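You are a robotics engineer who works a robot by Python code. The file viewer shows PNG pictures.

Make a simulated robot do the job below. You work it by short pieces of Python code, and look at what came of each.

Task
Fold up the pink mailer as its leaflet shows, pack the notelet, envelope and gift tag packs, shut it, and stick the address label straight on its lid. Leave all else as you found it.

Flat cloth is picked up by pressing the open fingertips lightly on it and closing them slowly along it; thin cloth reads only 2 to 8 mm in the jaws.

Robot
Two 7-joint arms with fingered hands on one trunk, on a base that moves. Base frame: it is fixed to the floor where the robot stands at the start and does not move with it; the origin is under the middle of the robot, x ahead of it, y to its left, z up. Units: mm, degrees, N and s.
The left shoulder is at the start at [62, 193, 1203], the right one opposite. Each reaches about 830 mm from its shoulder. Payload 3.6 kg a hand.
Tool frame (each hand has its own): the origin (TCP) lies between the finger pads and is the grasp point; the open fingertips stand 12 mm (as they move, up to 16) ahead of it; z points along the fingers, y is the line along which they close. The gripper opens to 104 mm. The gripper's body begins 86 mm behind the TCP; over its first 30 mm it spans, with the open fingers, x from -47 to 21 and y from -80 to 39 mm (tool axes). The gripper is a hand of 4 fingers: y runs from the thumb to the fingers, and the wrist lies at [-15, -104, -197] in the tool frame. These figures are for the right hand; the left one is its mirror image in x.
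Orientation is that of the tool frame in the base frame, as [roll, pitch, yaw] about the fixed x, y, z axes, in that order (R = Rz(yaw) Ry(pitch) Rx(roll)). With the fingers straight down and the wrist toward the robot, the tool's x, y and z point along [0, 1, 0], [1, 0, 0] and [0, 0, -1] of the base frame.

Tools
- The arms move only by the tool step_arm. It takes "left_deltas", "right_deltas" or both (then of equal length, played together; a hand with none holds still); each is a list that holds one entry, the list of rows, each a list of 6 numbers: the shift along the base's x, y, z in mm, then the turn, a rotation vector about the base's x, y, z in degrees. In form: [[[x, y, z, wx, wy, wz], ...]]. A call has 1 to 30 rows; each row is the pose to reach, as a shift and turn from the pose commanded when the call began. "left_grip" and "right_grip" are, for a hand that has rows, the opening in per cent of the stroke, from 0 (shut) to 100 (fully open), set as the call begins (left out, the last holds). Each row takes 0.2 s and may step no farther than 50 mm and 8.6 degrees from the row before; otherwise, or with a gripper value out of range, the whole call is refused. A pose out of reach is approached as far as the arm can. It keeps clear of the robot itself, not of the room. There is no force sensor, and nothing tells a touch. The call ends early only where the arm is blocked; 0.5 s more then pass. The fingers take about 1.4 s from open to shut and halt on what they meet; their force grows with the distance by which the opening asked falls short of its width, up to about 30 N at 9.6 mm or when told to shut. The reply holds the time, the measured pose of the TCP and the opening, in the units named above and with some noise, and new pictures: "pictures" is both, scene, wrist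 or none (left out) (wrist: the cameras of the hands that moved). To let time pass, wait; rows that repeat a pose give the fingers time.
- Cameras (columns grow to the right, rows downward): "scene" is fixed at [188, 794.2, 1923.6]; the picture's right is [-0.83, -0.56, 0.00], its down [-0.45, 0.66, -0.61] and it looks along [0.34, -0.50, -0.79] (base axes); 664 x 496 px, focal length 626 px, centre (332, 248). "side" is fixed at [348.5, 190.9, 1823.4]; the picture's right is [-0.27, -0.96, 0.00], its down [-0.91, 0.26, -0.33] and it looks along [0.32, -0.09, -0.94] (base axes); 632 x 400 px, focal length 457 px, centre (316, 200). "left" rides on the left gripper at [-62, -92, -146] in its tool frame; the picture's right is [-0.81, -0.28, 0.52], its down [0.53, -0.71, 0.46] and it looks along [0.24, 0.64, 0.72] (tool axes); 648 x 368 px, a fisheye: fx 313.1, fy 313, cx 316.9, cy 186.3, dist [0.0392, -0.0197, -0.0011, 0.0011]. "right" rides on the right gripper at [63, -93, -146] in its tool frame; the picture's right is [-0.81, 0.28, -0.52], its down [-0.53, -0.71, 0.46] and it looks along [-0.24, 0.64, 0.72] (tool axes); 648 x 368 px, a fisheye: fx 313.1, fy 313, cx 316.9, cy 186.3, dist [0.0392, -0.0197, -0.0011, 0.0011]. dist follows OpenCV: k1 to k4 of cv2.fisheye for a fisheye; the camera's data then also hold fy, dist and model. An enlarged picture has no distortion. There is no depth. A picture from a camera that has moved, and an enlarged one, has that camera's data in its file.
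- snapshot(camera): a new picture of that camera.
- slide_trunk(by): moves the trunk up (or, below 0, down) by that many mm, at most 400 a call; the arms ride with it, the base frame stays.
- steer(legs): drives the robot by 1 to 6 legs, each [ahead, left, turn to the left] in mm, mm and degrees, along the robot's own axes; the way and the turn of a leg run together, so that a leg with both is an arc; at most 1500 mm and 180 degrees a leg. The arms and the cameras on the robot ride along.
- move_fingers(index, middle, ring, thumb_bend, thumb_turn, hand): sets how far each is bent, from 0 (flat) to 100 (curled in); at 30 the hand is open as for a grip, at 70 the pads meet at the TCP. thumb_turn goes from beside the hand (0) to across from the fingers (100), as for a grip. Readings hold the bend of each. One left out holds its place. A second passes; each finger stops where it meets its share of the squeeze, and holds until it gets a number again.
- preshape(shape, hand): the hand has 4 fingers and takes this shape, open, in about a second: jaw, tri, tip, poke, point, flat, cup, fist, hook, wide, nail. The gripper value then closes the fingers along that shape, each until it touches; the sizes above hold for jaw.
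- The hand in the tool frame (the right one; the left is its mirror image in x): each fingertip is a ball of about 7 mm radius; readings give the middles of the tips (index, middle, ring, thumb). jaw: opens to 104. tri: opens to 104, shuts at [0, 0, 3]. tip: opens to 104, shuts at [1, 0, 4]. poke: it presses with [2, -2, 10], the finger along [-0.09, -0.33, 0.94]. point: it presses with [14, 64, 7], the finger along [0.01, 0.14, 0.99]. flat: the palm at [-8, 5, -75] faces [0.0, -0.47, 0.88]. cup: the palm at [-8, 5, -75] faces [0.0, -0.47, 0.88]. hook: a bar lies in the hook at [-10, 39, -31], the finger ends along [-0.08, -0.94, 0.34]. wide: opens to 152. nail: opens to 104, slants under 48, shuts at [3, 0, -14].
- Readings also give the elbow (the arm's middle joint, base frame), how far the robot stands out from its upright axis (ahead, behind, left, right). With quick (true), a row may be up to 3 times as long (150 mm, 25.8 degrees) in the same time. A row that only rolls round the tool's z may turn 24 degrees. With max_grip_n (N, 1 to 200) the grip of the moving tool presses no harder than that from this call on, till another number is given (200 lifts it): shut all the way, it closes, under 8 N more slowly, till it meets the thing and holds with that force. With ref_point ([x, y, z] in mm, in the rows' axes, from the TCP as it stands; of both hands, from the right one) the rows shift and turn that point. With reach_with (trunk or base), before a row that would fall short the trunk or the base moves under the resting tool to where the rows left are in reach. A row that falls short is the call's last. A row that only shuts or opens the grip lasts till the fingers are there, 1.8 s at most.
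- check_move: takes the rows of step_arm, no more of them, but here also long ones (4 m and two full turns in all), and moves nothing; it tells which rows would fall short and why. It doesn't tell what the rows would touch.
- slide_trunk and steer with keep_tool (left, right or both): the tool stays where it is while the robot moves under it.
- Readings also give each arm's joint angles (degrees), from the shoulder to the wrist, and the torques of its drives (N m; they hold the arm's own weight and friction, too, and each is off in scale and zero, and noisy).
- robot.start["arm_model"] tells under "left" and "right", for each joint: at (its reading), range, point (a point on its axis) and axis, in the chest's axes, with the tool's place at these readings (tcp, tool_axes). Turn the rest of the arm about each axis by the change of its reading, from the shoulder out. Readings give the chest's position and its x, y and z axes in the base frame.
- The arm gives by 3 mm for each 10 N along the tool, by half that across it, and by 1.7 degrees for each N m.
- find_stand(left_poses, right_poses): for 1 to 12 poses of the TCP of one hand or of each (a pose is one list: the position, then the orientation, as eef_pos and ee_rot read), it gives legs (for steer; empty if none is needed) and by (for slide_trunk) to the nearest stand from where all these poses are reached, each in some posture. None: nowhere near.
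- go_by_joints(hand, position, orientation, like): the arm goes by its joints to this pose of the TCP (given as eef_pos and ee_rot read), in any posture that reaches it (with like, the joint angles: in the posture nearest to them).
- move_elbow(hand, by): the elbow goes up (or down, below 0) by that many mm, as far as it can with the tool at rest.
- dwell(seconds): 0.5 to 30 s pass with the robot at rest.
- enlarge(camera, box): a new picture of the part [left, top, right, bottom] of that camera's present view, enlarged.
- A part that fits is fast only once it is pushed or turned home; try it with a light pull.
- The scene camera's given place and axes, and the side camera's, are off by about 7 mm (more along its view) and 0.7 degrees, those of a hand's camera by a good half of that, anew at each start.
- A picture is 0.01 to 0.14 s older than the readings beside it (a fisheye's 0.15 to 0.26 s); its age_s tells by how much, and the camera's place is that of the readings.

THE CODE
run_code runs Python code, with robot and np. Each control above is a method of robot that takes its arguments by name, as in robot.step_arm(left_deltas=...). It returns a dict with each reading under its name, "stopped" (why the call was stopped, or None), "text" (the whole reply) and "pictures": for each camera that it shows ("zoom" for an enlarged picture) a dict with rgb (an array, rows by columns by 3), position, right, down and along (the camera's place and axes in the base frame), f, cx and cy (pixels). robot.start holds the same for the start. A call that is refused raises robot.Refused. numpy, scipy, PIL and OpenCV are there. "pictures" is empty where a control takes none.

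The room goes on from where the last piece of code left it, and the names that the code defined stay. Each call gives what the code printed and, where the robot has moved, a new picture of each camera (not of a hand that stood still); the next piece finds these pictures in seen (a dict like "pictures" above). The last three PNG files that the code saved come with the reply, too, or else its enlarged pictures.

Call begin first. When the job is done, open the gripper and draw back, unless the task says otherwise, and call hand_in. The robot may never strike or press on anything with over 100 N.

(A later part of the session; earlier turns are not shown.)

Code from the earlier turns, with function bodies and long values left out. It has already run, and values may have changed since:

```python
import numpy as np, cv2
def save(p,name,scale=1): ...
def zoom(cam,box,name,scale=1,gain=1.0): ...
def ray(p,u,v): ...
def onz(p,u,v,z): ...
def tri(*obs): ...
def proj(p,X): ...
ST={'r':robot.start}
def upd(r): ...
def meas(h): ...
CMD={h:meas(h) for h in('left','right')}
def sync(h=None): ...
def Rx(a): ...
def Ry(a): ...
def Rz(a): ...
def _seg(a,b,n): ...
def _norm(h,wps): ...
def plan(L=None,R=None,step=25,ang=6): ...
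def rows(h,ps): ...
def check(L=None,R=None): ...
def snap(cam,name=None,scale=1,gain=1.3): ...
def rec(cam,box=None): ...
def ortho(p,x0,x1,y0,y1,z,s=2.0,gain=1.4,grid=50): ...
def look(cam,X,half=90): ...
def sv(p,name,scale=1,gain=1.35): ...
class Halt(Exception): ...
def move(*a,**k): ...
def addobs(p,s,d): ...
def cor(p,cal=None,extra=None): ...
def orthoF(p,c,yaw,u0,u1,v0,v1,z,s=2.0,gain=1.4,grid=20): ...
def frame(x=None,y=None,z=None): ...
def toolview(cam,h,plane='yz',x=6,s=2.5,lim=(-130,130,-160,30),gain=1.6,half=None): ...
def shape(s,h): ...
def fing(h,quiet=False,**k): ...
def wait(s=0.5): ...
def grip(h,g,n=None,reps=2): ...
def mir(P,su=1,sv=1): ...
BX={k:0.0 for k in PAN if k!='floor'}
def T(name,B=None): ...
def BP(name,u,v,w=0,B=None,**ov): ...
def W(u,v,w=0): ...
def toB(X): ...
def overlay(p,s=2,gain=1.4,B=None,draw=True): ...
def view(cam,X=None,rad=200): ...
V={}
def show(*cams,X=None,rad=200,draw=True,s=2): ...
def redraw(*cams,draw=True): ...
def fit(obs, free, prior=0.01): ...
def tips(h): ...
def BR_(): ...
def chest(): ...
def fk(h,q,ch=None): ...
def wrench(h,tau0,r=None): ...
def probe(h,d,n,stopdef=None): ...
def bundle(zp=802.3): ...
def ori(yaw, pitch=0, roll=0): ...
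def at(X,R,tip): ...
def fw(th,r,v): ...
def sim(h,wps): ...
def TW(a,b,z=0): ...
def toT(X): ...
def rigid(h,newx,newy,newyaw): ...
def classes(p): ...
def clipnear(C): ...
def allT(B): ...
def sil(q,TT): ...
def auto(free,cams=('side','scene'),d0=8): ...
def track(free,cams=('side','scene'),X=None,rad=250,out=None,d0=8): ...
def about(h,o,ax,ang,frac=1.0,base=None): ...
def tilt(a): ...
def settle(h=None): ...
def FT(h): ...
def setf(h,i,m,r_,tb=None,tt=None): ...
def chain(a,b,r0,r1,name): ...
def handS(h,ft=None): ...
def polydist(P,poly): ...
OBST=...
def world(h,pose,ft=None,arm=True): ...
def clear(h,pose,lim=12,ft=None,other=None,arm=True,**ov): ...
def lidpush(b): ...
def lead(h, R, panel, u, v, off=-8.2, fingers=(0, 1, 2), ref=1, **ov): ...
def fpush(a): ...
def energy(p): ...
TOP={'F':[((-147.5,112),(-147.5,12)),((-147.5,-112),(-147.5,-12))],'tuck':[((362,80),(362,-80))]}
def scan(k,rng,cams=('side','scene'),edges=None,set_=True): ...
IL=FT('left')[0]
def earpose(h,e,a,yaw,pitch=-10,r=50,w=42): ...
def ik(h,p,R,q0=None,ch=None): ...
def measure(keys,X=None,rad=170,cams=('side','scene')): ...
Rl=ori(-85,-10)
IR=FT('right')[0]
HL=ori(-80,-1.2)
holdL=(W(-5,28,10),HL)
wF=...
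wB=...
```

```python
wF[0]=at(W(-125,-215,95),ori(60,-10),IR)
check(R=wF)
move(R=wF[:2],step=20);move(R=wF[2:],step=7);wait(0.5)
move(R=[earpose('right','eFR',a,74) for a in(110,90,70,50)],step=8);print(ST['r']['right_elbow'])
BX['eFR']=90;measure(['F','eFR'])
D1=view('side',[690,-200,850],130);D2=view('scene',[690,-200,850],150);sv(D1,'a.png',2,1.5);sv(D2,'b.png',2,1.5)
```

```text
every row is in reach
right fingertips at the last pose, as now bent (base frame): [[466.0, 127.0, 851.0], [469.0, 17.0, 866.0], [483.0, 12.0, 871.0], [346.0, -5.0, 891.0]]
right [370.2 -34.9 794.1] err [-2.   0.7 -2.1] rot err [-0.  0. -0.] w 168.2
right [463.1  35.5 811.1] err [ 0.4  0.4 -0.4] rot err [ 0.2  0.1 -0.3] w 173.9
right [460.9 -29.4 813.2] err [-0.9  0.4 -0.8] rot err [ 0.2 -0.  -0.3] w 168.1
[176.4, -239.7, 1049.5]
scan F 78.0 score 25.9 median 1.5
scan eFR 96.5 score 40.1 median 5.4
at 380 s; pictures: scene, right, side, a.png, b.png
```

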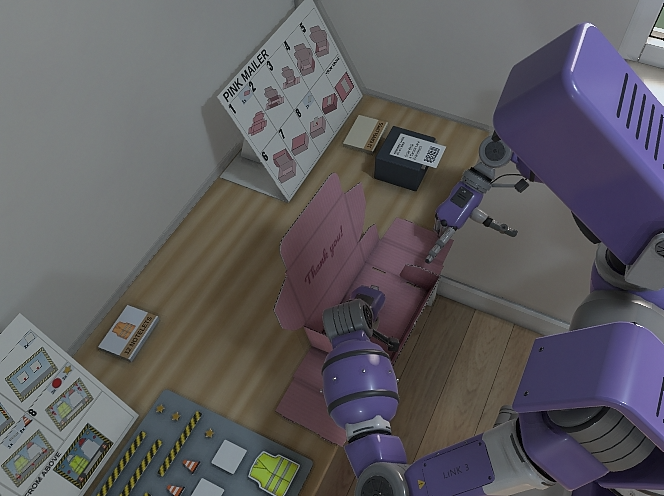

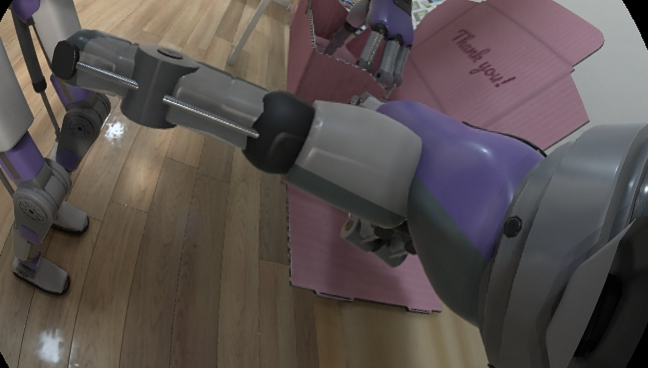

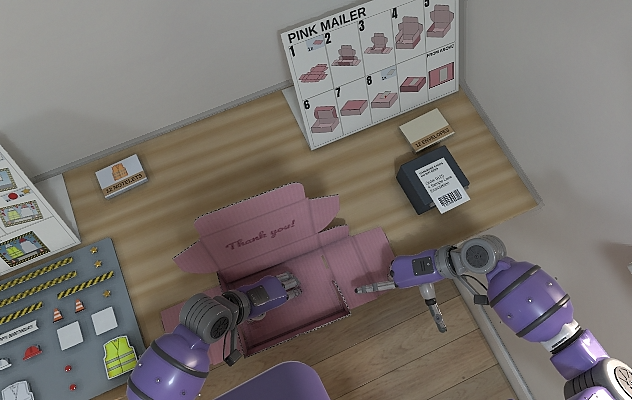

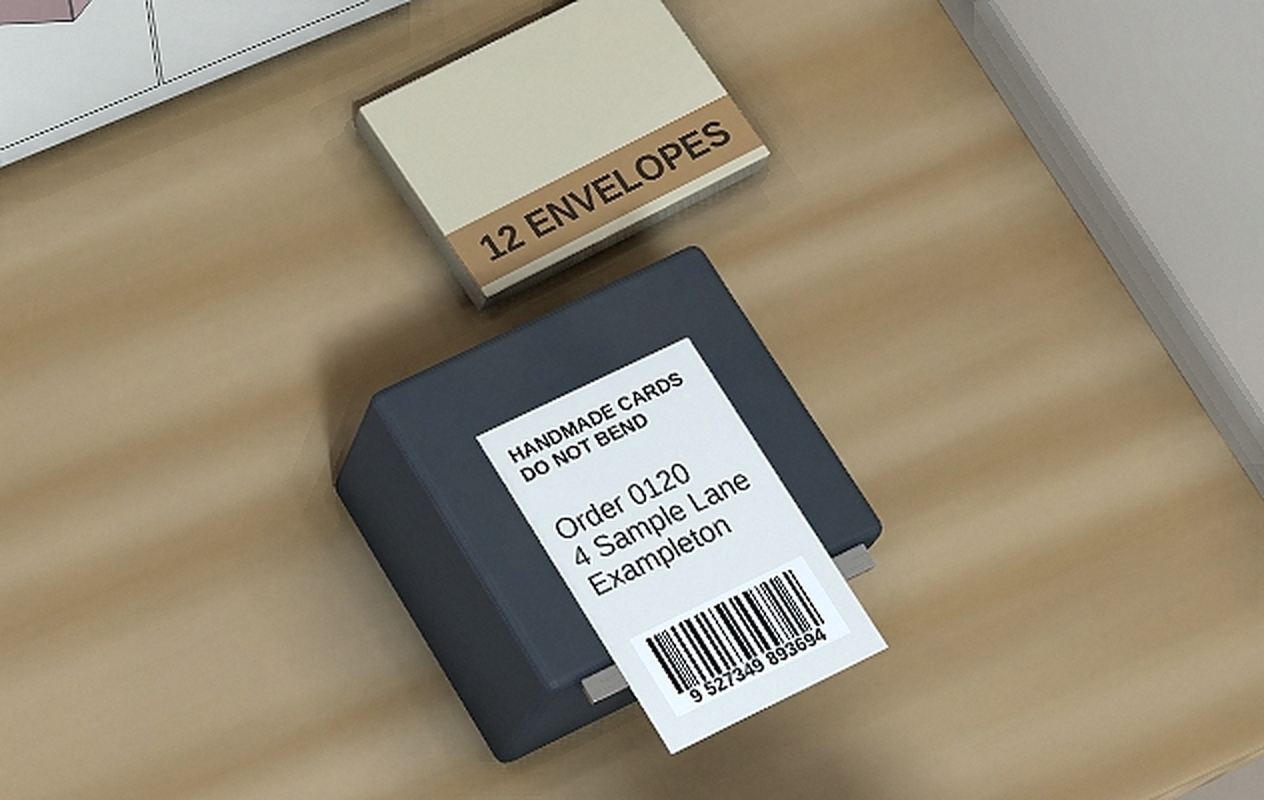

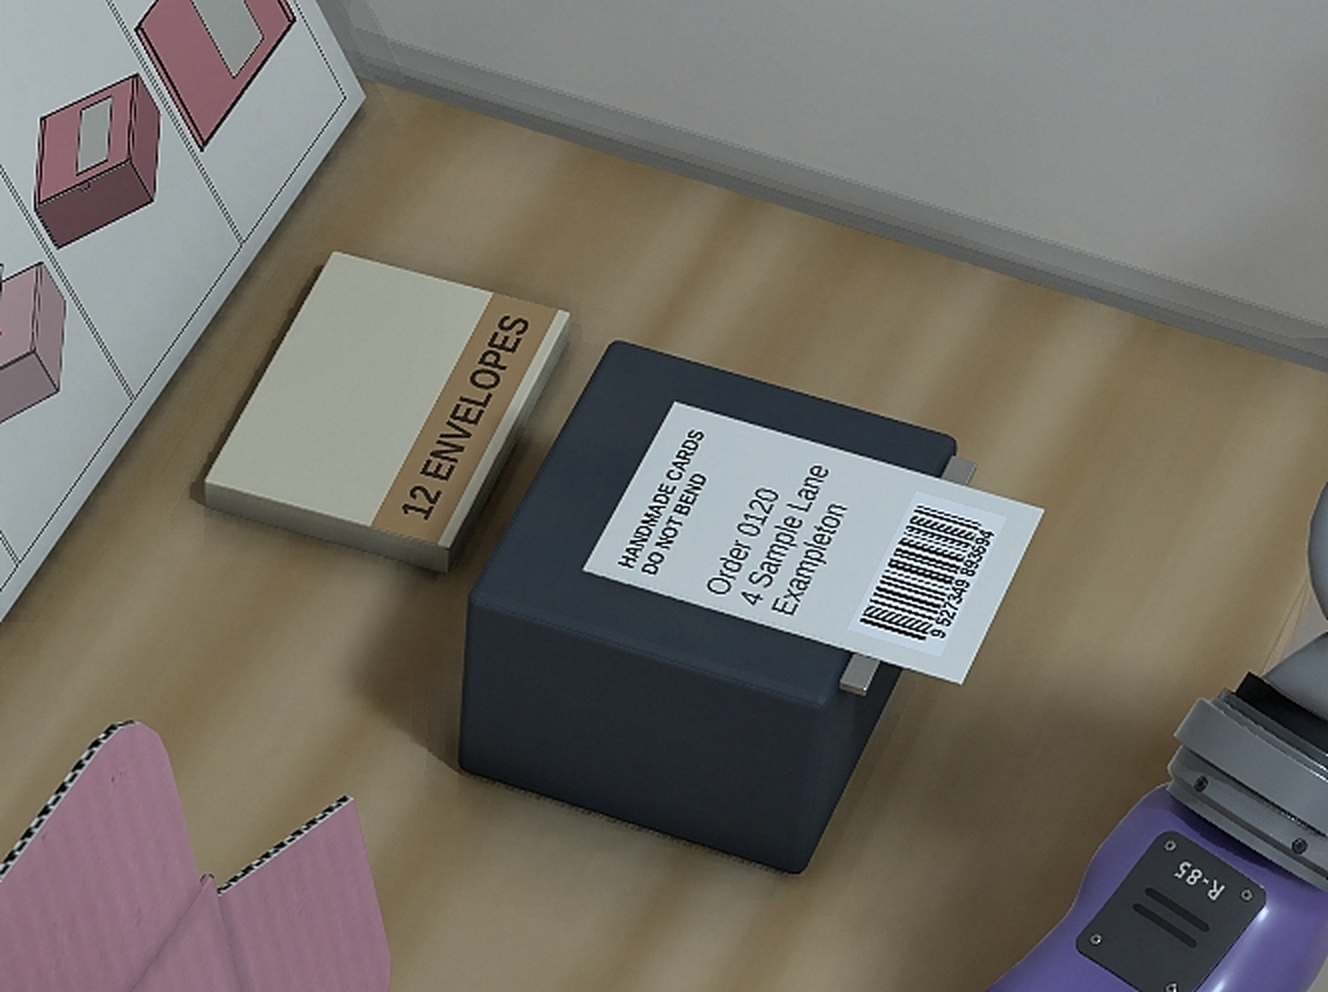

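```python
OBJ={}
for k,(a,b) in dict(labBL=((475,436),(583,569)),labBR=((689,337),(675,402)),labFL=((671,754),(962,684)),labFR=((888,647),(1045,510)),dTBL=((376,394),(472,592)),dTBR=((700,246),(614,340)),dTFR=((883,530),(957,439)),dBFL=((502,764),(803,875)),dBBL=((335,485),(458,768)),envBL=((358,108),(205,481)),envFL=((486,297),(448,548)),envFR=((770,152),(570,312))).items():
    X,e=tri((cor(D1),a[0]/2,a[1]/2),(cor(D2),b[0]/2,b[1]/2));OBJ[k]=X;print(k,X,toT(X),np.round(e,1))
def earB(a): return earpose('right','eBR',a,70+a*0.07,8-max(a,0)*0.08,w=46)
wB=[at(W(-10,-212,60),ori(70,0),IR),at(W(112,-205,60),ori(68,8),IR)]+[earB(a) for a in(-28,-10,0,15,30,45,60,75,90,105,120,134)]
d=np.array([toT(OBJ[k]) for k in OBJ if k[0] in'ld']);OBST['dispenser']=tuple((d[:,i].min()-2,d[:,i].max()+2) for i in range(3));print(OBST['dispenser'])
for w in wB[:6]+wB[-1:]: clear('right',w,25,other=CMD['left'])
```

```text
labBL [ 684.9 -139.   875.2] [ 657.1 -237.9  875.2] [0.1 0.1]
labBR [ 699.3 -215.1  873. ] [ 660.2 -315.3  873. ] [0.3 0.3]
labFL [ 572.9 -159.7  874.6] [ 543.3 -242.   874.6] [0.2 0.2]
labFR [ 587.  -234.9  873.5] [ 546.2 -318.5  873.5] [0.2 0.2]
dTBL [ 707.3 -115.1  873.5] [ 682.7 -217.6  873.5] [0.2 0.2]
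dTBR [ 729.4 -231.3  869.5] [ 687.6 -335.8  869.5] [0.6 0.6]
dTFR [ 623.3 -249.   871.2] [ 580.  -337.7  871.2] [0.3 0.3]
dBFL [ 601.7 -133.9  800.7] [ 575.6 -220.6  800.7] [0.1 0.1]
dBBL [ 708.1 -114.7  799.7] [ 683.6 -217.3  799.7] [0.4 0.4]
envBL [ 833.  -164.9  810.1] [ 799.8 -285.2  810.1] [0.1 0.1]
envFL [ 754.9 -182.4  809.4] [ 720.  -291.1  809.4] [0.4 0.4]
envFR [ 779.5 -293.4  809.3] [ 728.  -404.6  809.3] [0.1 0.1]
((np.float64(541.291918970627), np.float64(689.6406432038636)), (np.float64(-339.72161640285987), np.float64(-215.28212228553156)), (np.float64(797.67323336038), np.float64(877.2094120697294)))
free
eBR:index3 22
eBR:index2 11 | eBR:index1 12 | eBR:index3 17
eBR:index2 0 | eBR:index3 3 | eBR:index1 9
eBR:index2 -7 | eBR:index3 -5 | eBR:index1 11
eBR:index3 -3 | eBR:index2 2 | eBR:index1 18
eBR:ring1 13 | eBR:ring2 13 | flR:palm 18 | flR:ring1 20
at 380 s; pictures: none, as the robot has not moved
```

```python
r=check(R=wB)
assert 'every row' in r['text']
move(R=wB[:3],step=15);move(R=wB[3:],step=7);wait(0.5)
move(R=[earB(a) for a in(110,90,70,50)]+[at(W(10,-200,70),ori(70,0),IR)],step=8);print(ST['r']['right_elbow'])
BX['eBR']=90;measure(['F','eFR','B','eBR','eBL','eFL','lid']);redraw('side')
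```

```text
every row is in reach
right fingertips at the last pose, as now bent (base frame): [[556.0, 135.0, 855.0], [569.0, 30.0, 883.0], [583.0, 26.0, 888.0], [449.0, -1.0, 913.0]]
right [615.3 -24.2 827.2] err [-1.9  0.3  0.7] rot err [ 0.2  0.2 -0.3] w 168.2
right [557.9  39.6 826.5] err [-2.4 -0.   0.1] rot err [-0.2  0.1 -0.1] w 164.0
right [518.8 -76.6 847.5] err [-1.6  0.3  0. ] rot err [-0.  -0.2  0. ] w 168.1
[228.7, -247.2, 1071.2]
scan F 78.0 score 25.9 median 1.5
scan eFR 96.5 score 41.1 median 5.1
scan B 74.0 score 18.7 median 16.8
scan eBR 95.0 score 40.9 median 5.5
scan eBL 88.0 score 27.3 median 6.5
scan eFL 93.0 score 21.2 median 8.0
scan lid 4.0 score 12.1 median 0.4
at 400 s; pictures: scene, right, side, a.png
```

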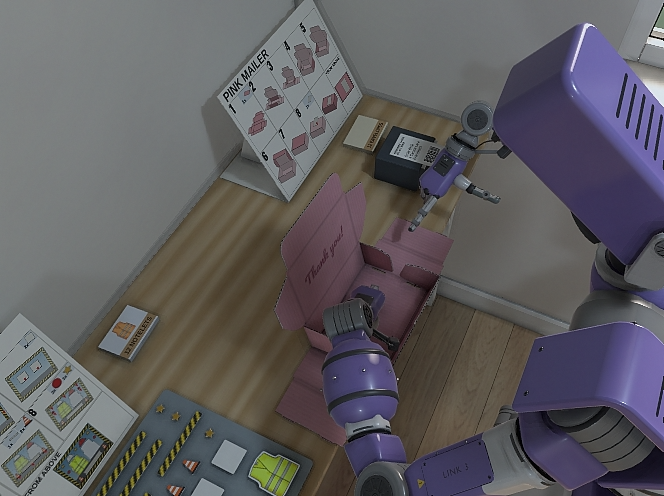

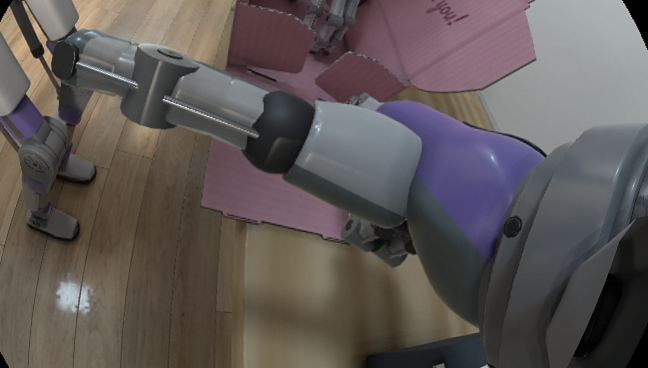

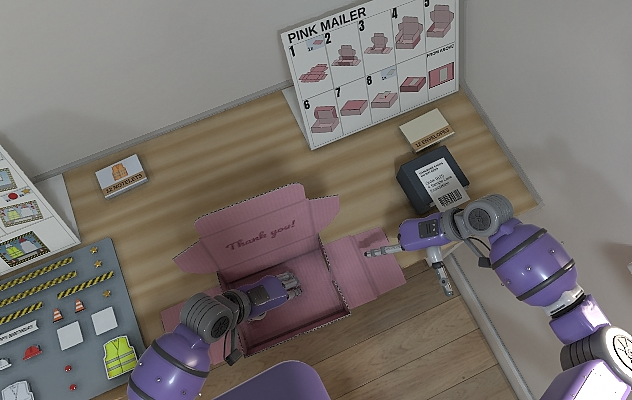

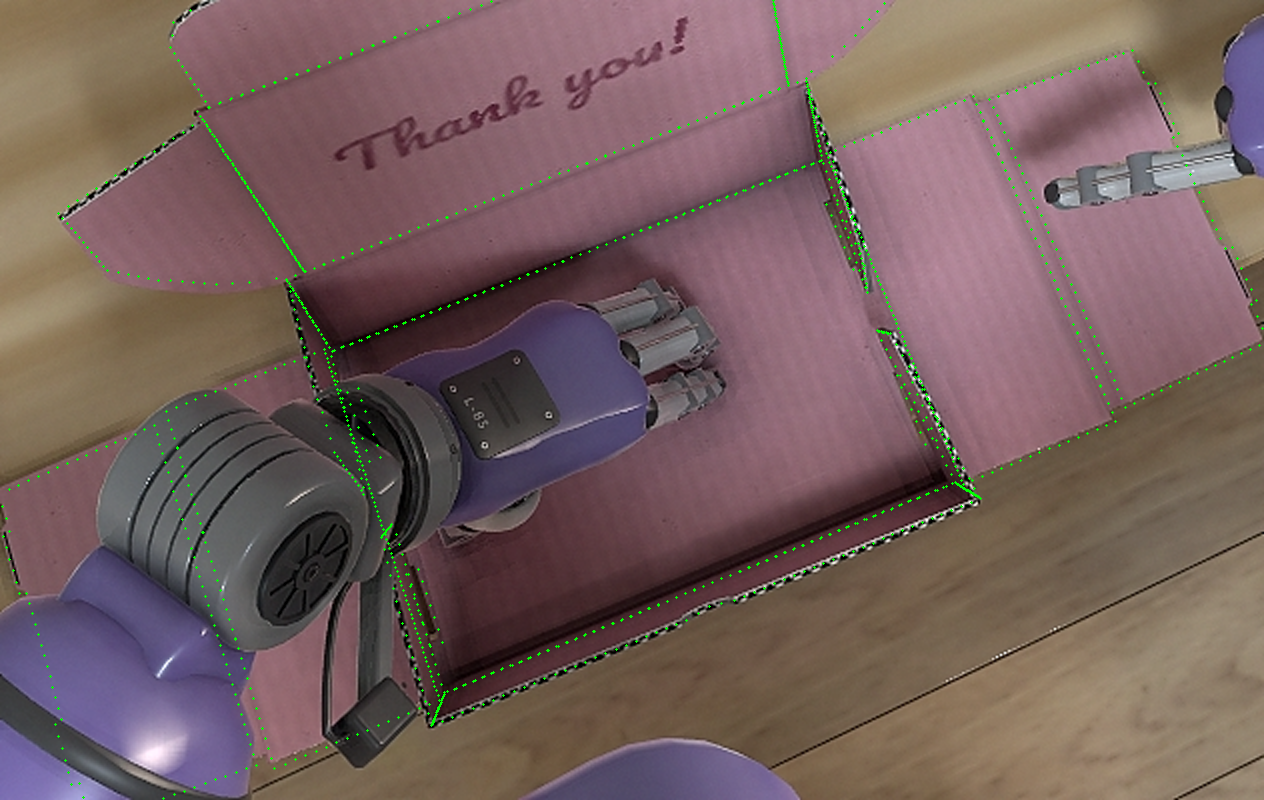

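```python
BX.update(B=75.5,lid=1.5)
def bpush(b): return at(BP('lid',76+100,-95,-8.5,B=dict(BX,B=b,lid=1)),ori(80,-5),IR)
w1=[at(W(40,-215,110),ori(75,-5),IR),at(W(135,-200,108),ori(76,-3),IR),at(W(135,-110,100),ori(78,-5),IR)]+[bpush(b) for b in(70,78,86,91)]
for w in w1[:4]+w1[-1:]: clear('right',w,20,other=CMD['left'])
r=check(R=w1);assert 'every row' in r['text']
move(R=w1[:3],step=18);move(R=w1[3:],step=5);wait(0.5)
move(R=[bpush(76),at(W(120,-200,108),ori(76,-3),IR),at(W(0,-215,110),ori(70,-5),IR)],step=15)
def fpush(a): return at(BP('F',-76-52,-70,-8.2,F=a),ori(55,-12),IR)
w2=[at(W(-125,-150,90),ori(58,-12),IR)]+[fpush(a) for a in(65,75,85,93)]
r=check(R=w2);assert 'every row' in r['text']
move(R=w2[:2],step=18);move(R=w2[2:],step=5);wait(0.5);move(R=[fpush(70),at(W(-135,-170,60),ori(55,-15),IR)],step=15)
BX.update(B=87,F=87)
measure(['F','eFR','eBR','eBL','eFL']);scan('B',np.arange(70,100,.5),edges=['tuck','flL','flR']);redraw('side')
```

```text
free
free
flR:index1 6 | flR:palm 9 | flR:index2 15
flR:index1 -9 | flR:palm -7 | flR:index2 1 | lid:index2 6 | lid:index3 7 | flR:index3 7 | flR:middle1 9 | lid:index1 11
flR:ring1 -7 | flR:palm -1 | flR:middle1 6 | lid:index3 10 | flR:middle2 12 | flR:index3 13 | lid:index2 13 | flR:index2 13 | flR:index1 18
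every row is in reach
right fingertips at the last pose, as now bent (base frame): [[592.0, 132.0, 902.0], [606.0, 25.0, 926.0], [621.0, 21.0, 931.0], [487.0, -8.0, 954.0]]
right [647.7  28.4 867.9] err [-1.4  1.1 -1.4] rot err [-0.3  0.  -0.1] w 168.2
right [597.8  37.1 868.8] err [-0.5  0.1 -0.8] rot err [-0.1  0.3 -0.1] w 168.2
right [510.5 -89.2 879.6] err [-2.1  1.2  0.3] rot err [-0.   0.   0.1] w 168.2
every row is in reach
right fingertips at the last pose, as now bent (base frame): [[427.0, 139.0, 854.0], [394.0, 34.0, 865.0], [405.0, 24.0, 870.0], [270.0, 52.0, 888.0]]
right [371.9  53.3 801.4] err [ 0.4  0.5 -0.6] rot err [-0.2  0.   0.2] w 168.2
right [394.4  55.3 810.7] err [-0.9 -0.   0. ] rot err [-0.1  0.2  0.4] w 168.2
right [351.7 -46.8 812. ] err [-1.8  0.8 -1.8] rot err [-0.2  0.1  0. ] w 168.3
scan F 88.5 score 27.1 median 1.5
scan eFR 96.5 score 39.8 median 5.4
scan eBR 95.0 score 40.9 median 4.7
scan eBL 87.0 score 20.2 median 7.3
scan eFL 93.5 score 16.7 median 7.8
scan B 89.5 score 36.9 median 0.8
at 427 s; pictures: scene, right, side, a.png
```

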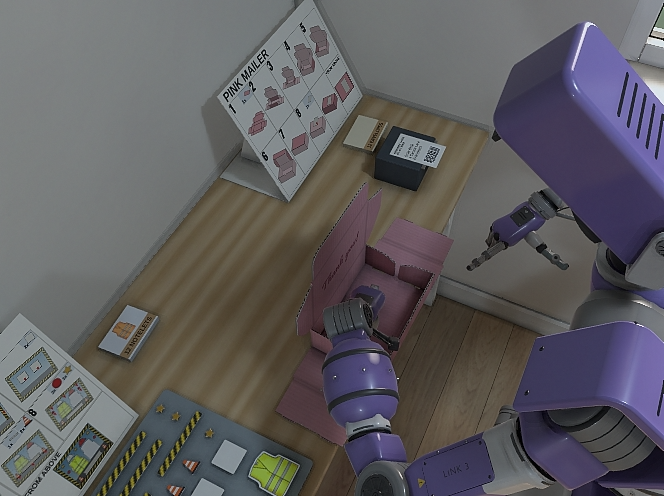

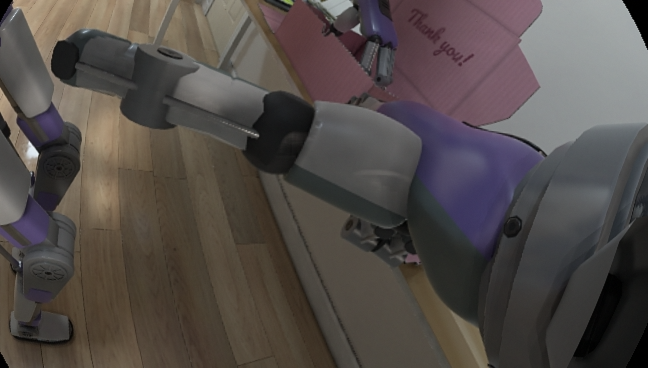

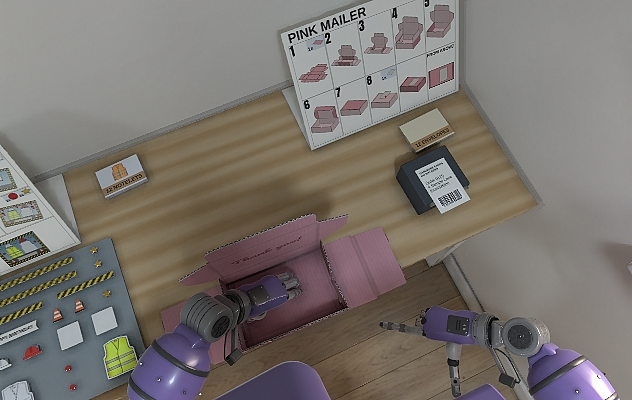

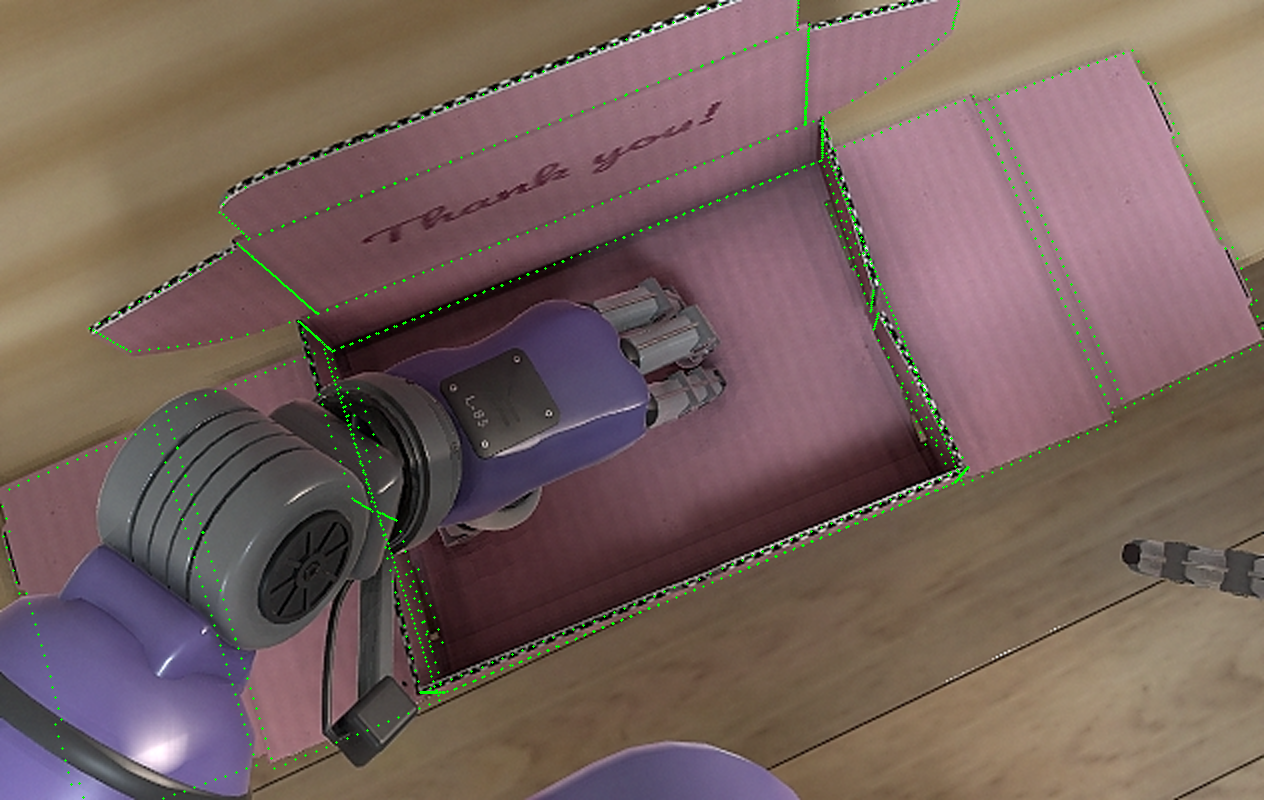

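```python
move(L=[(W(-5,28,25),HL)],step=8)
grip('left',48);settle('left')
HL=ori(-85,-1.5);holdL=(W(-12,62,10),HL)
clear('left',holdL,14)
move(L=[(holdL[0]+[0,0,15],HL),(holdL[0]+[0,0,5],HL)],step=10);move(L=[(holdL[0]-[0,0,10],HL)],step=5);print(toB(tips('left')))
for c in('side','scene'): V[c]=view(c,W(50,-100,120),170)
scan('flR',np.arange(-20,20,.5));scan('lid',np.arange(-10,10,.25),edges=['tuck'])
print(toB(BP('flR',213,-169)),toB(BP('flR',267,-169)),toB(BP('lid',220,-107)))
redraw('side','scene')
```

```text
left [492.4 244.2 826.4] err [-0.7  0.9 -0.1] rot err [0.  0.  0.1] w 99.3
left w 49.5 [51.0, 51.0, 51.0, 52.0, 100.0] [[-6.0, 31.7, 4.5], [10.2, 31.6, 3.3], [26.8, 32.5, 0.2], [-0.2, -31.4, 2.3]] 
left [51.0, 51.0, 51.0, 51.0, 100.0] [[-6.0, 31.7, 4.5], [10.2, 31.6, 3.3], [26.8, 32.5, 0.2], [-0.2, -31.4, 2.3]]
eFL:thumb1 -6 | eFL:thumb2 -3 | floor:index3 -2 | floor:thumb3 -2 | floor:middle3 -1 | eFL:thumb3 -0 | table:index3 0 | floor:ring3 2 | floor:index2 11
left [483.3 276.8 816.3] err [ 0.6  0.4 -0.2] rot err [ 0.2 -0.1  0. ] w 49.8
left [483.8 275.2 814.1] err [ 1.1 -1.2 12.6] rot err [ 1.  -0.1  0.3] w 51.6
[[-14.   28.5   8.3]
 [  2.1  30.1   9.6]
 [ 18.7  30.8  12.8]
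 [-15.6  94.5  10.2]]
scan flR 0.5 score 46.5 median 8.7
scan lid 1.25 score 49.2 median 1.5
[  75.2 -169.   137. ] [  74.5 -169.   191. ] [  75.7 -107.   144. ]
at 435 s; pictures: scene, left, side, a.png, b.png
```

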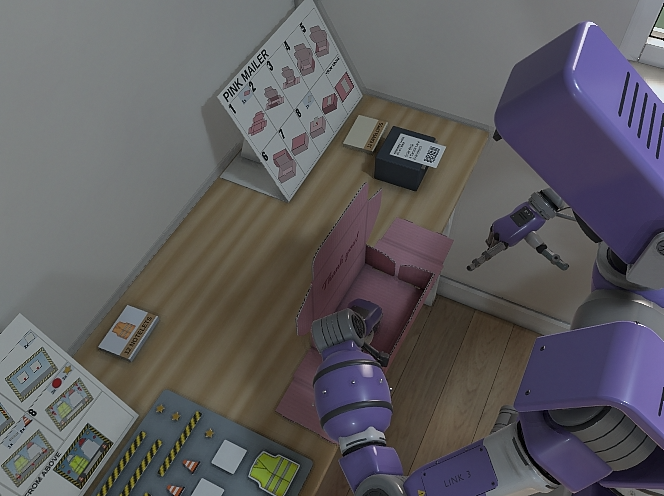

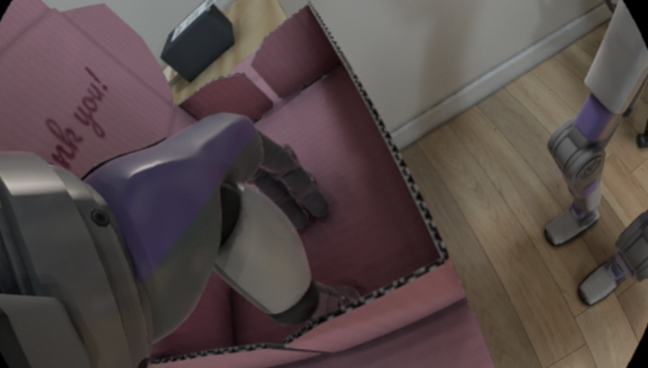

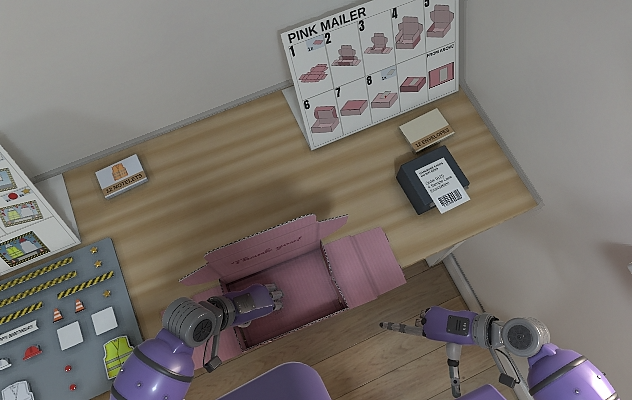

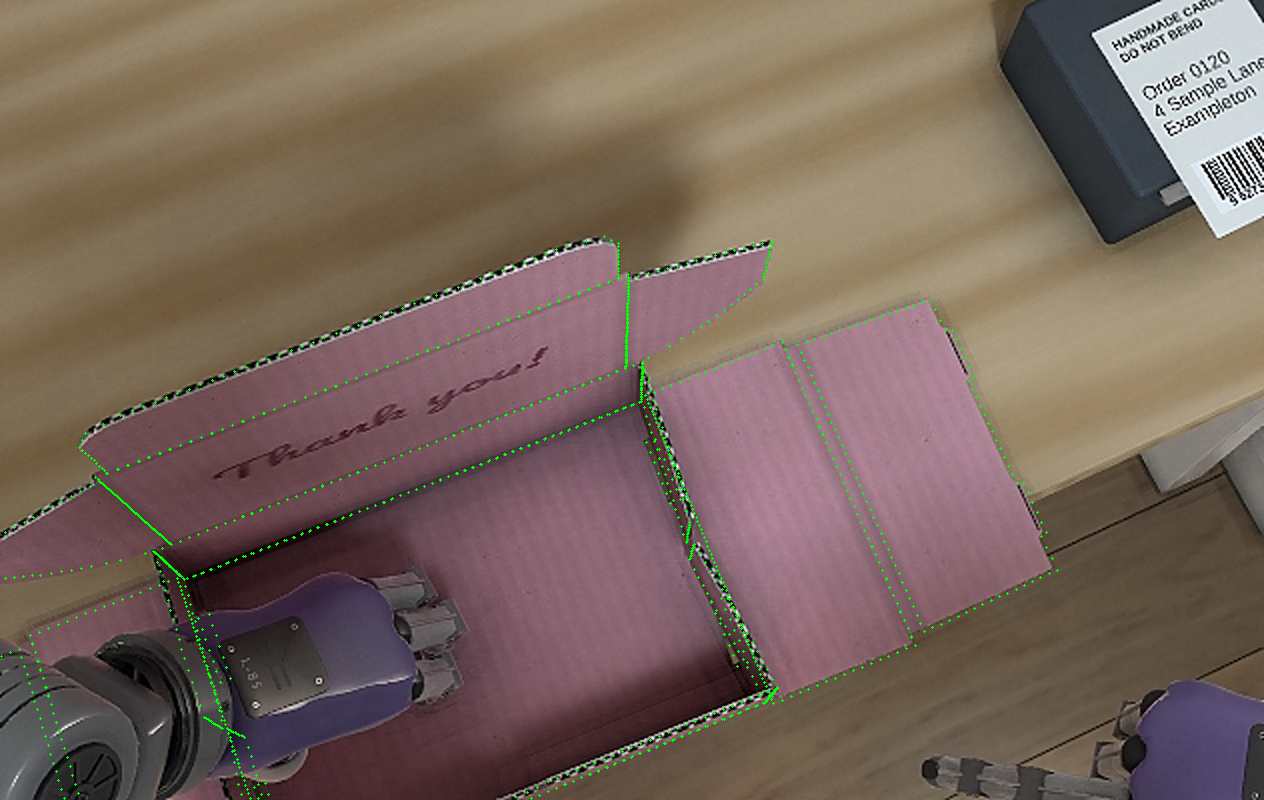

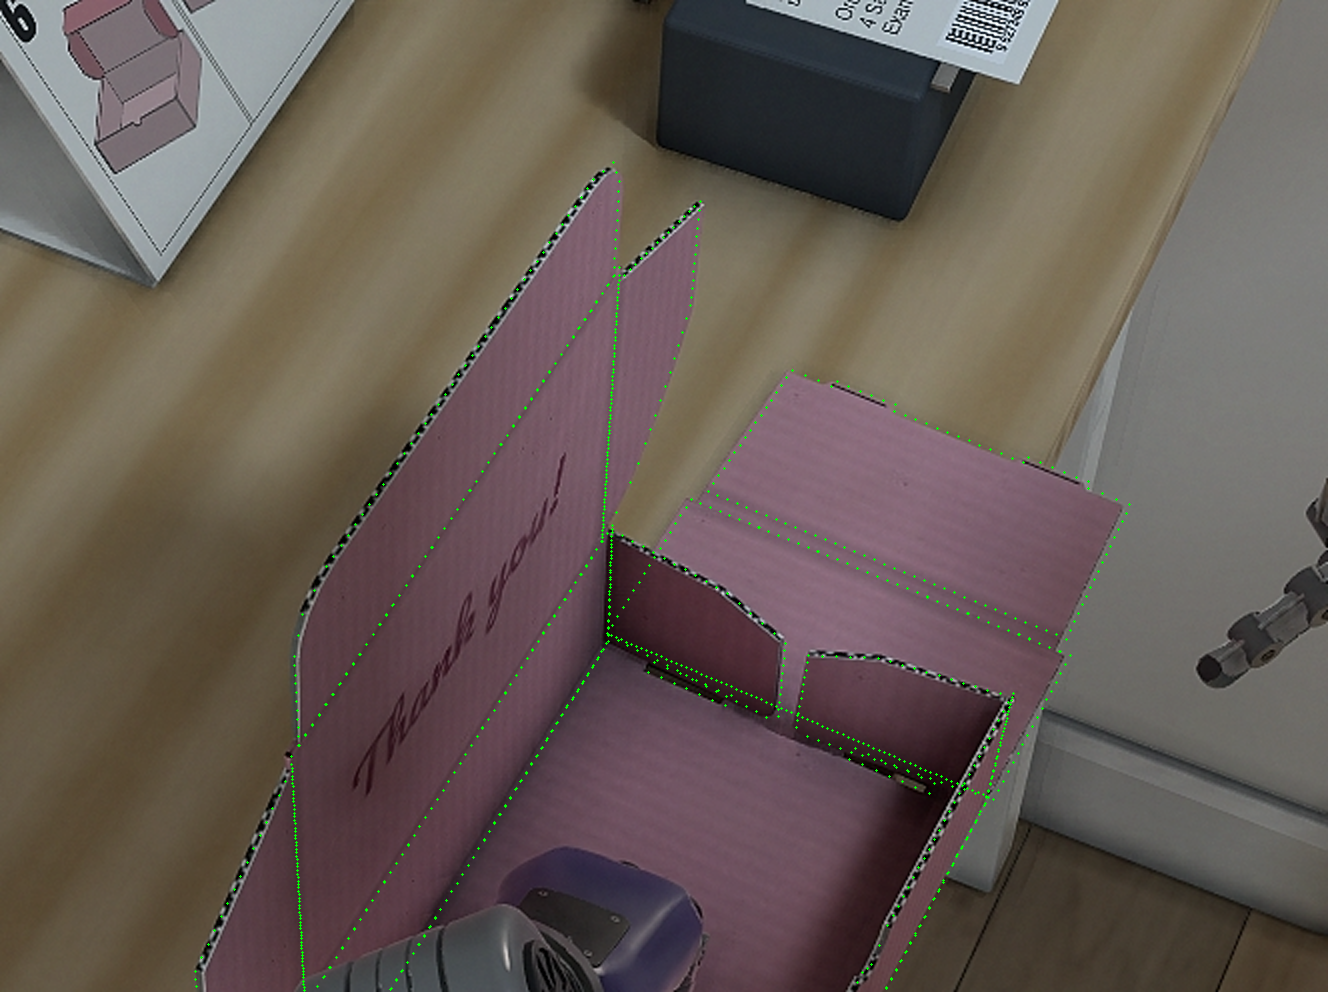

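```python
move(L=[(W(-12,60,30),HL)],step=8)
holdL=(W(-12,49,10),HL);clear('left',holdL,10)
move(L=[(holdL[0]+[0,0,15],HL),(holdL[0]+[0,0,5],HL)],step=10);move(L=[(holdL[0]-[0,0,10],HL)],step=5);print(toB(tips('left')))
Rr=ori(55,-10)
w1=[at(W(-60,-190,150),Rr,IR),at(W(40,-125,150),Rr,IR),at(W(62,-112,150),Rr,IR),at(W(72.5,-112,150),Rr,IR)]
for w in w1: clear('right',w,15,other=CMD['left'])
move(R=w1[:2],step=20);move(R=w1[2:],step=4);wait(0.5);print(toB(tips('right'))[0])
move(R=w1[:2][::-1],step=15)
for c in('side','scene'): V[c]=view(c,W(20,0,100),200)
scan('B',np.arange(78,95,.25),edges=['tuck']);scan('flR',np.arange(-20,20,.5));scan('eFL',np.arange(70,120,.5));scan('F',np.arange(70,100,.5),['side'])
print(toB(BP('flR',213,-169)),toB(BP('lid',220,-107)));redraw('side')
```

```text
left [482.1 274.8 830.9] err [-0.8  0.4 -0.6] rot err [ 0.2 -0.2  0.2] w 50.3
floor:thumb3 -3 | floor:index3 -2 | floor:middle3 -1 | table:thumb3 -1 | floor:ring3 2 | eFL:thumb1 8
left [484.3 263.8 814.4] err [ 0.3  0.3 -2.1] rot err [-0.  -0.   0.1] w 50.3
left [486.1 260.6 814.3] err [ 2.1 -2.9 12.8] rot err [ 1.1 -0.3  0.3] w 51.6
[[-13.2  13.7   8.5]
 [  2.9  15.3   9.9]
 [ 19.4  16.   13.1]
 [-13.4  80.2  10.4]]
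free
free
flR:index3 5 | lid:index3 6 | flR:index2 12
flR:index3 -5 | lid:index3 -3 | flR:index2 1 | lid:index2 9 | flR:index1 12
right [519.   10.8 909.9] err [-2.1 -1.  -1.5] rot err [-0.1  0.2  0. ] w 168.3
right [551.3  26.  911.7] err [-0.8 -2.1  0.3] rot err [-0.1  0.2  0. ] w 168.3
[  71.5 -112.5  150.8]
right [427.5 -63.1 910.7] err [-0.8  0.  -0.7] rot err [-0.   0.  -0.1] w 168.3
scan B 87.75 score 48.4 median 1.5
scan flR 0.5 score 45.4 median 9.2
scan eFL 86.5 score 22.1 median 10.6
scan F 89.0 score 25.4 median 1.6
[  79.4 -169.   136.9] [  80.1 -107.   143.9]
at 447 s; pictures: scene, right, left, side, a.png
```

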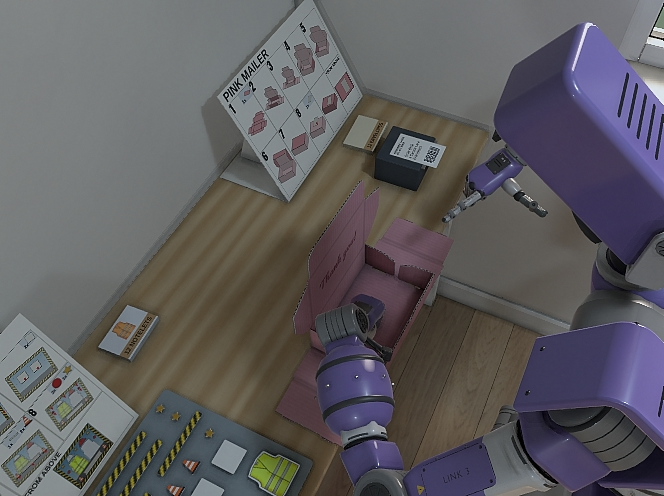

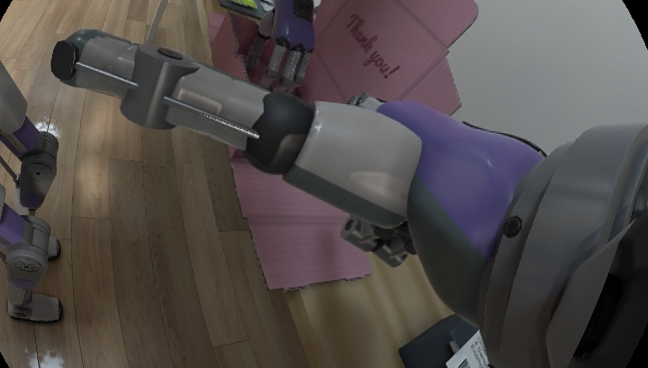

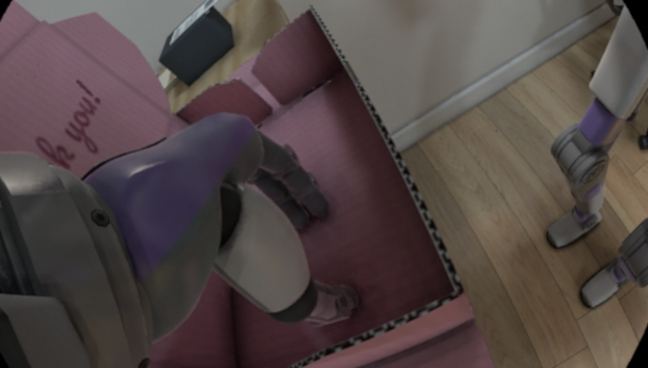

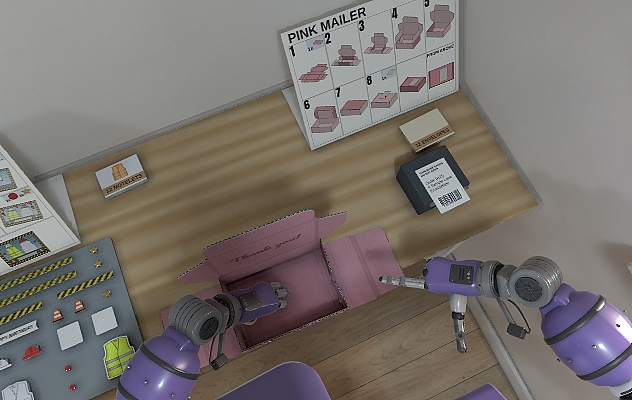

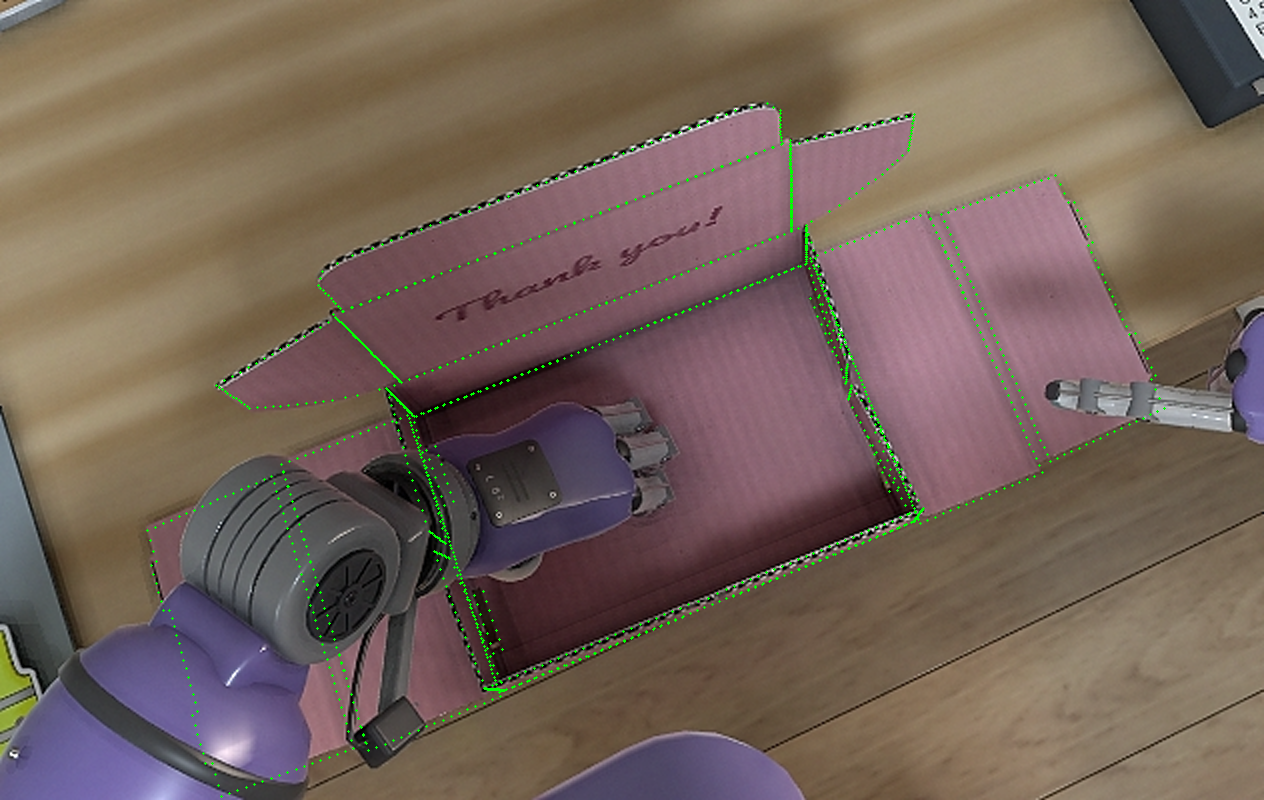

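```python
def spose(h,a,yaw,pitch,u=-56,r=110,off=-8.5,tip=0):
    n='L' if h=='left' else 'R';s=1 if h=='left' else -1
    return at(BP('S'+n,u,s*(118+r),off,**{'S'+n:a}),ori(yaw,pitch),FT(h)[tip])
R0=ori(42,-20)
w1=[at(W(-120,-270,70),ori(45,-15),IR),at(W(-105,-270,-12),R0,IR),at(W(-57,-228,-14),R0,IR)]
w2=[spose('right',a,42+a*0.45,-20+a*0.1,u=-57+max(0,a-10)*0.3) for a in(3,10,20,30,40,50,60,72)]
for w in w1: clear('right',w,15)
for w,a in zip(w2,(3,10,20,30,40,50,60,72)): clear('right',w,15,SR=a)
r=check(R=w1+w2);sim('right',w1+w2[::3])
```

```text
free
free
inR:index2 -3 | inR:index3 0 | inR:index1 3 | table:index3 10
inR:index2 -7 | inR:index3 -4 | inR:index1 3 | table:index3 10
inR:index2 -5 | inR:index3 -3 | inR:index1 1 | table:index3 14
inR:index2 -2 | inR:index1 -2 | inR:index3 -1
inR:index3 0 | inR:index2 1 | inR:index1 3
inR:index3 0 | inR:index2 4 | inR:index1 9
inR:index3 0 | inR:index2 6
inR:index3 0 | inR:index2 8
inR:index3 0 | inR:index2 10
every row is in reach
right fingertips at the last pose, as now bent (base frame): [[479.0, 53.0, 903.0], [483.0, -57.0, 913.0], [497.0, -62.0, 917.0], [360.0, -81.0, 936.0]]
[-32.  40.  37. 110. 107. -55. -80.] 0.0 elbow [   9.5 -215.7 1074.4] wrist [ 281.  -266.4  987.3]
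[-17.  32.  26.  91. 108. -56. -96.] 0.0 elbow [  34.7 -176.1 1011.2] wrist [ 279.4 -264.6  884.2]
[-10.  32.  18.  94. 101. -50. -87.] 0.0 elbow [  60.3 -170.5  994.7] wrist [ 322.8 -217.9  882.2]
[-11.  34.  19.  95. 101. -51. -86.] 0.0 elbow [  62.2 -177.9 1000.1] wrist [ 327.8 -222.4  894. ]
[ -7.  45.  18.  99. 102. -60. -80.] 0.0 elbow [ 100.9 -216.5 1026.1] wrist [ 381.3 -231.7  955.9]
[  5.  53.  10. 102. 102. -68. -75.] 0.0 elbow [ 157.3 -235.2 1043.2] wrist [ 443.3 -203.2 1011.8]
at 447 s; pictures: scene, side
```

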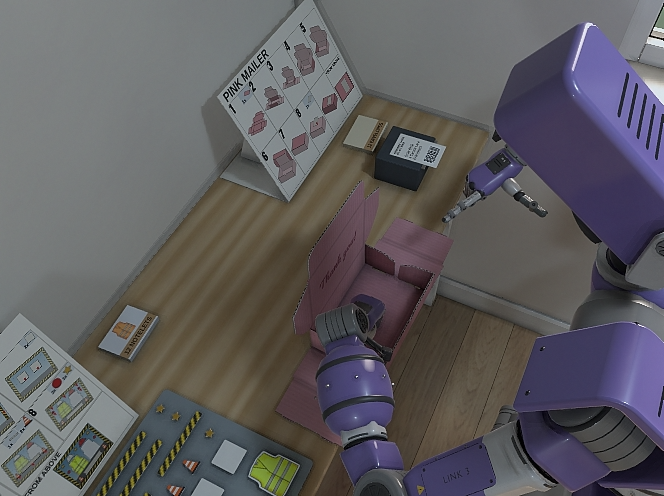

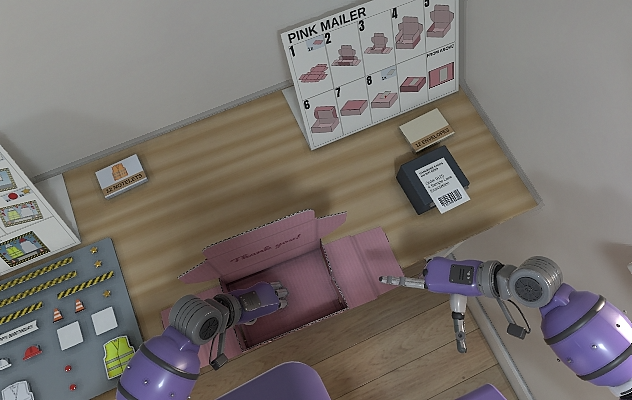

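```python
move(R=w1[:2],step=20);move(R=w1[2:],step=8);move(R=w2,step=8)
BX.update(SR=68,brR=6,inR=6)
for s_,n in((1,'L'),(-1,'R')): TOP['in'+n]=[((74,198*s_),(71,265*s_)),((-74,198*s_),(-71,265*s_))];TOP['S'+n]=[((78,122*s_),(78,188*s_)),((-78,122*s_),(-78,188*s_))]
show('scene','left',X=W(0,-130,60),rad=150)
```

```text
right [ 377.1 -131.9  734.6] err [-2.2 -0.2  0.1] rot err [ 0.3  0.  -0.2] w 168.3
right [421.8 -86.2 731. ] err [-0.9 -1.2 -1.5] rot err [ 0.1  0.1 -0. ] w 168.3
right [475.3 -35.2 857. ] err [-2.   1.1 -1.4] rot err [-0.2  0.  -0.1] w 166.5
at 458 s; pictures: scene, right, side, a.png, b.png
```

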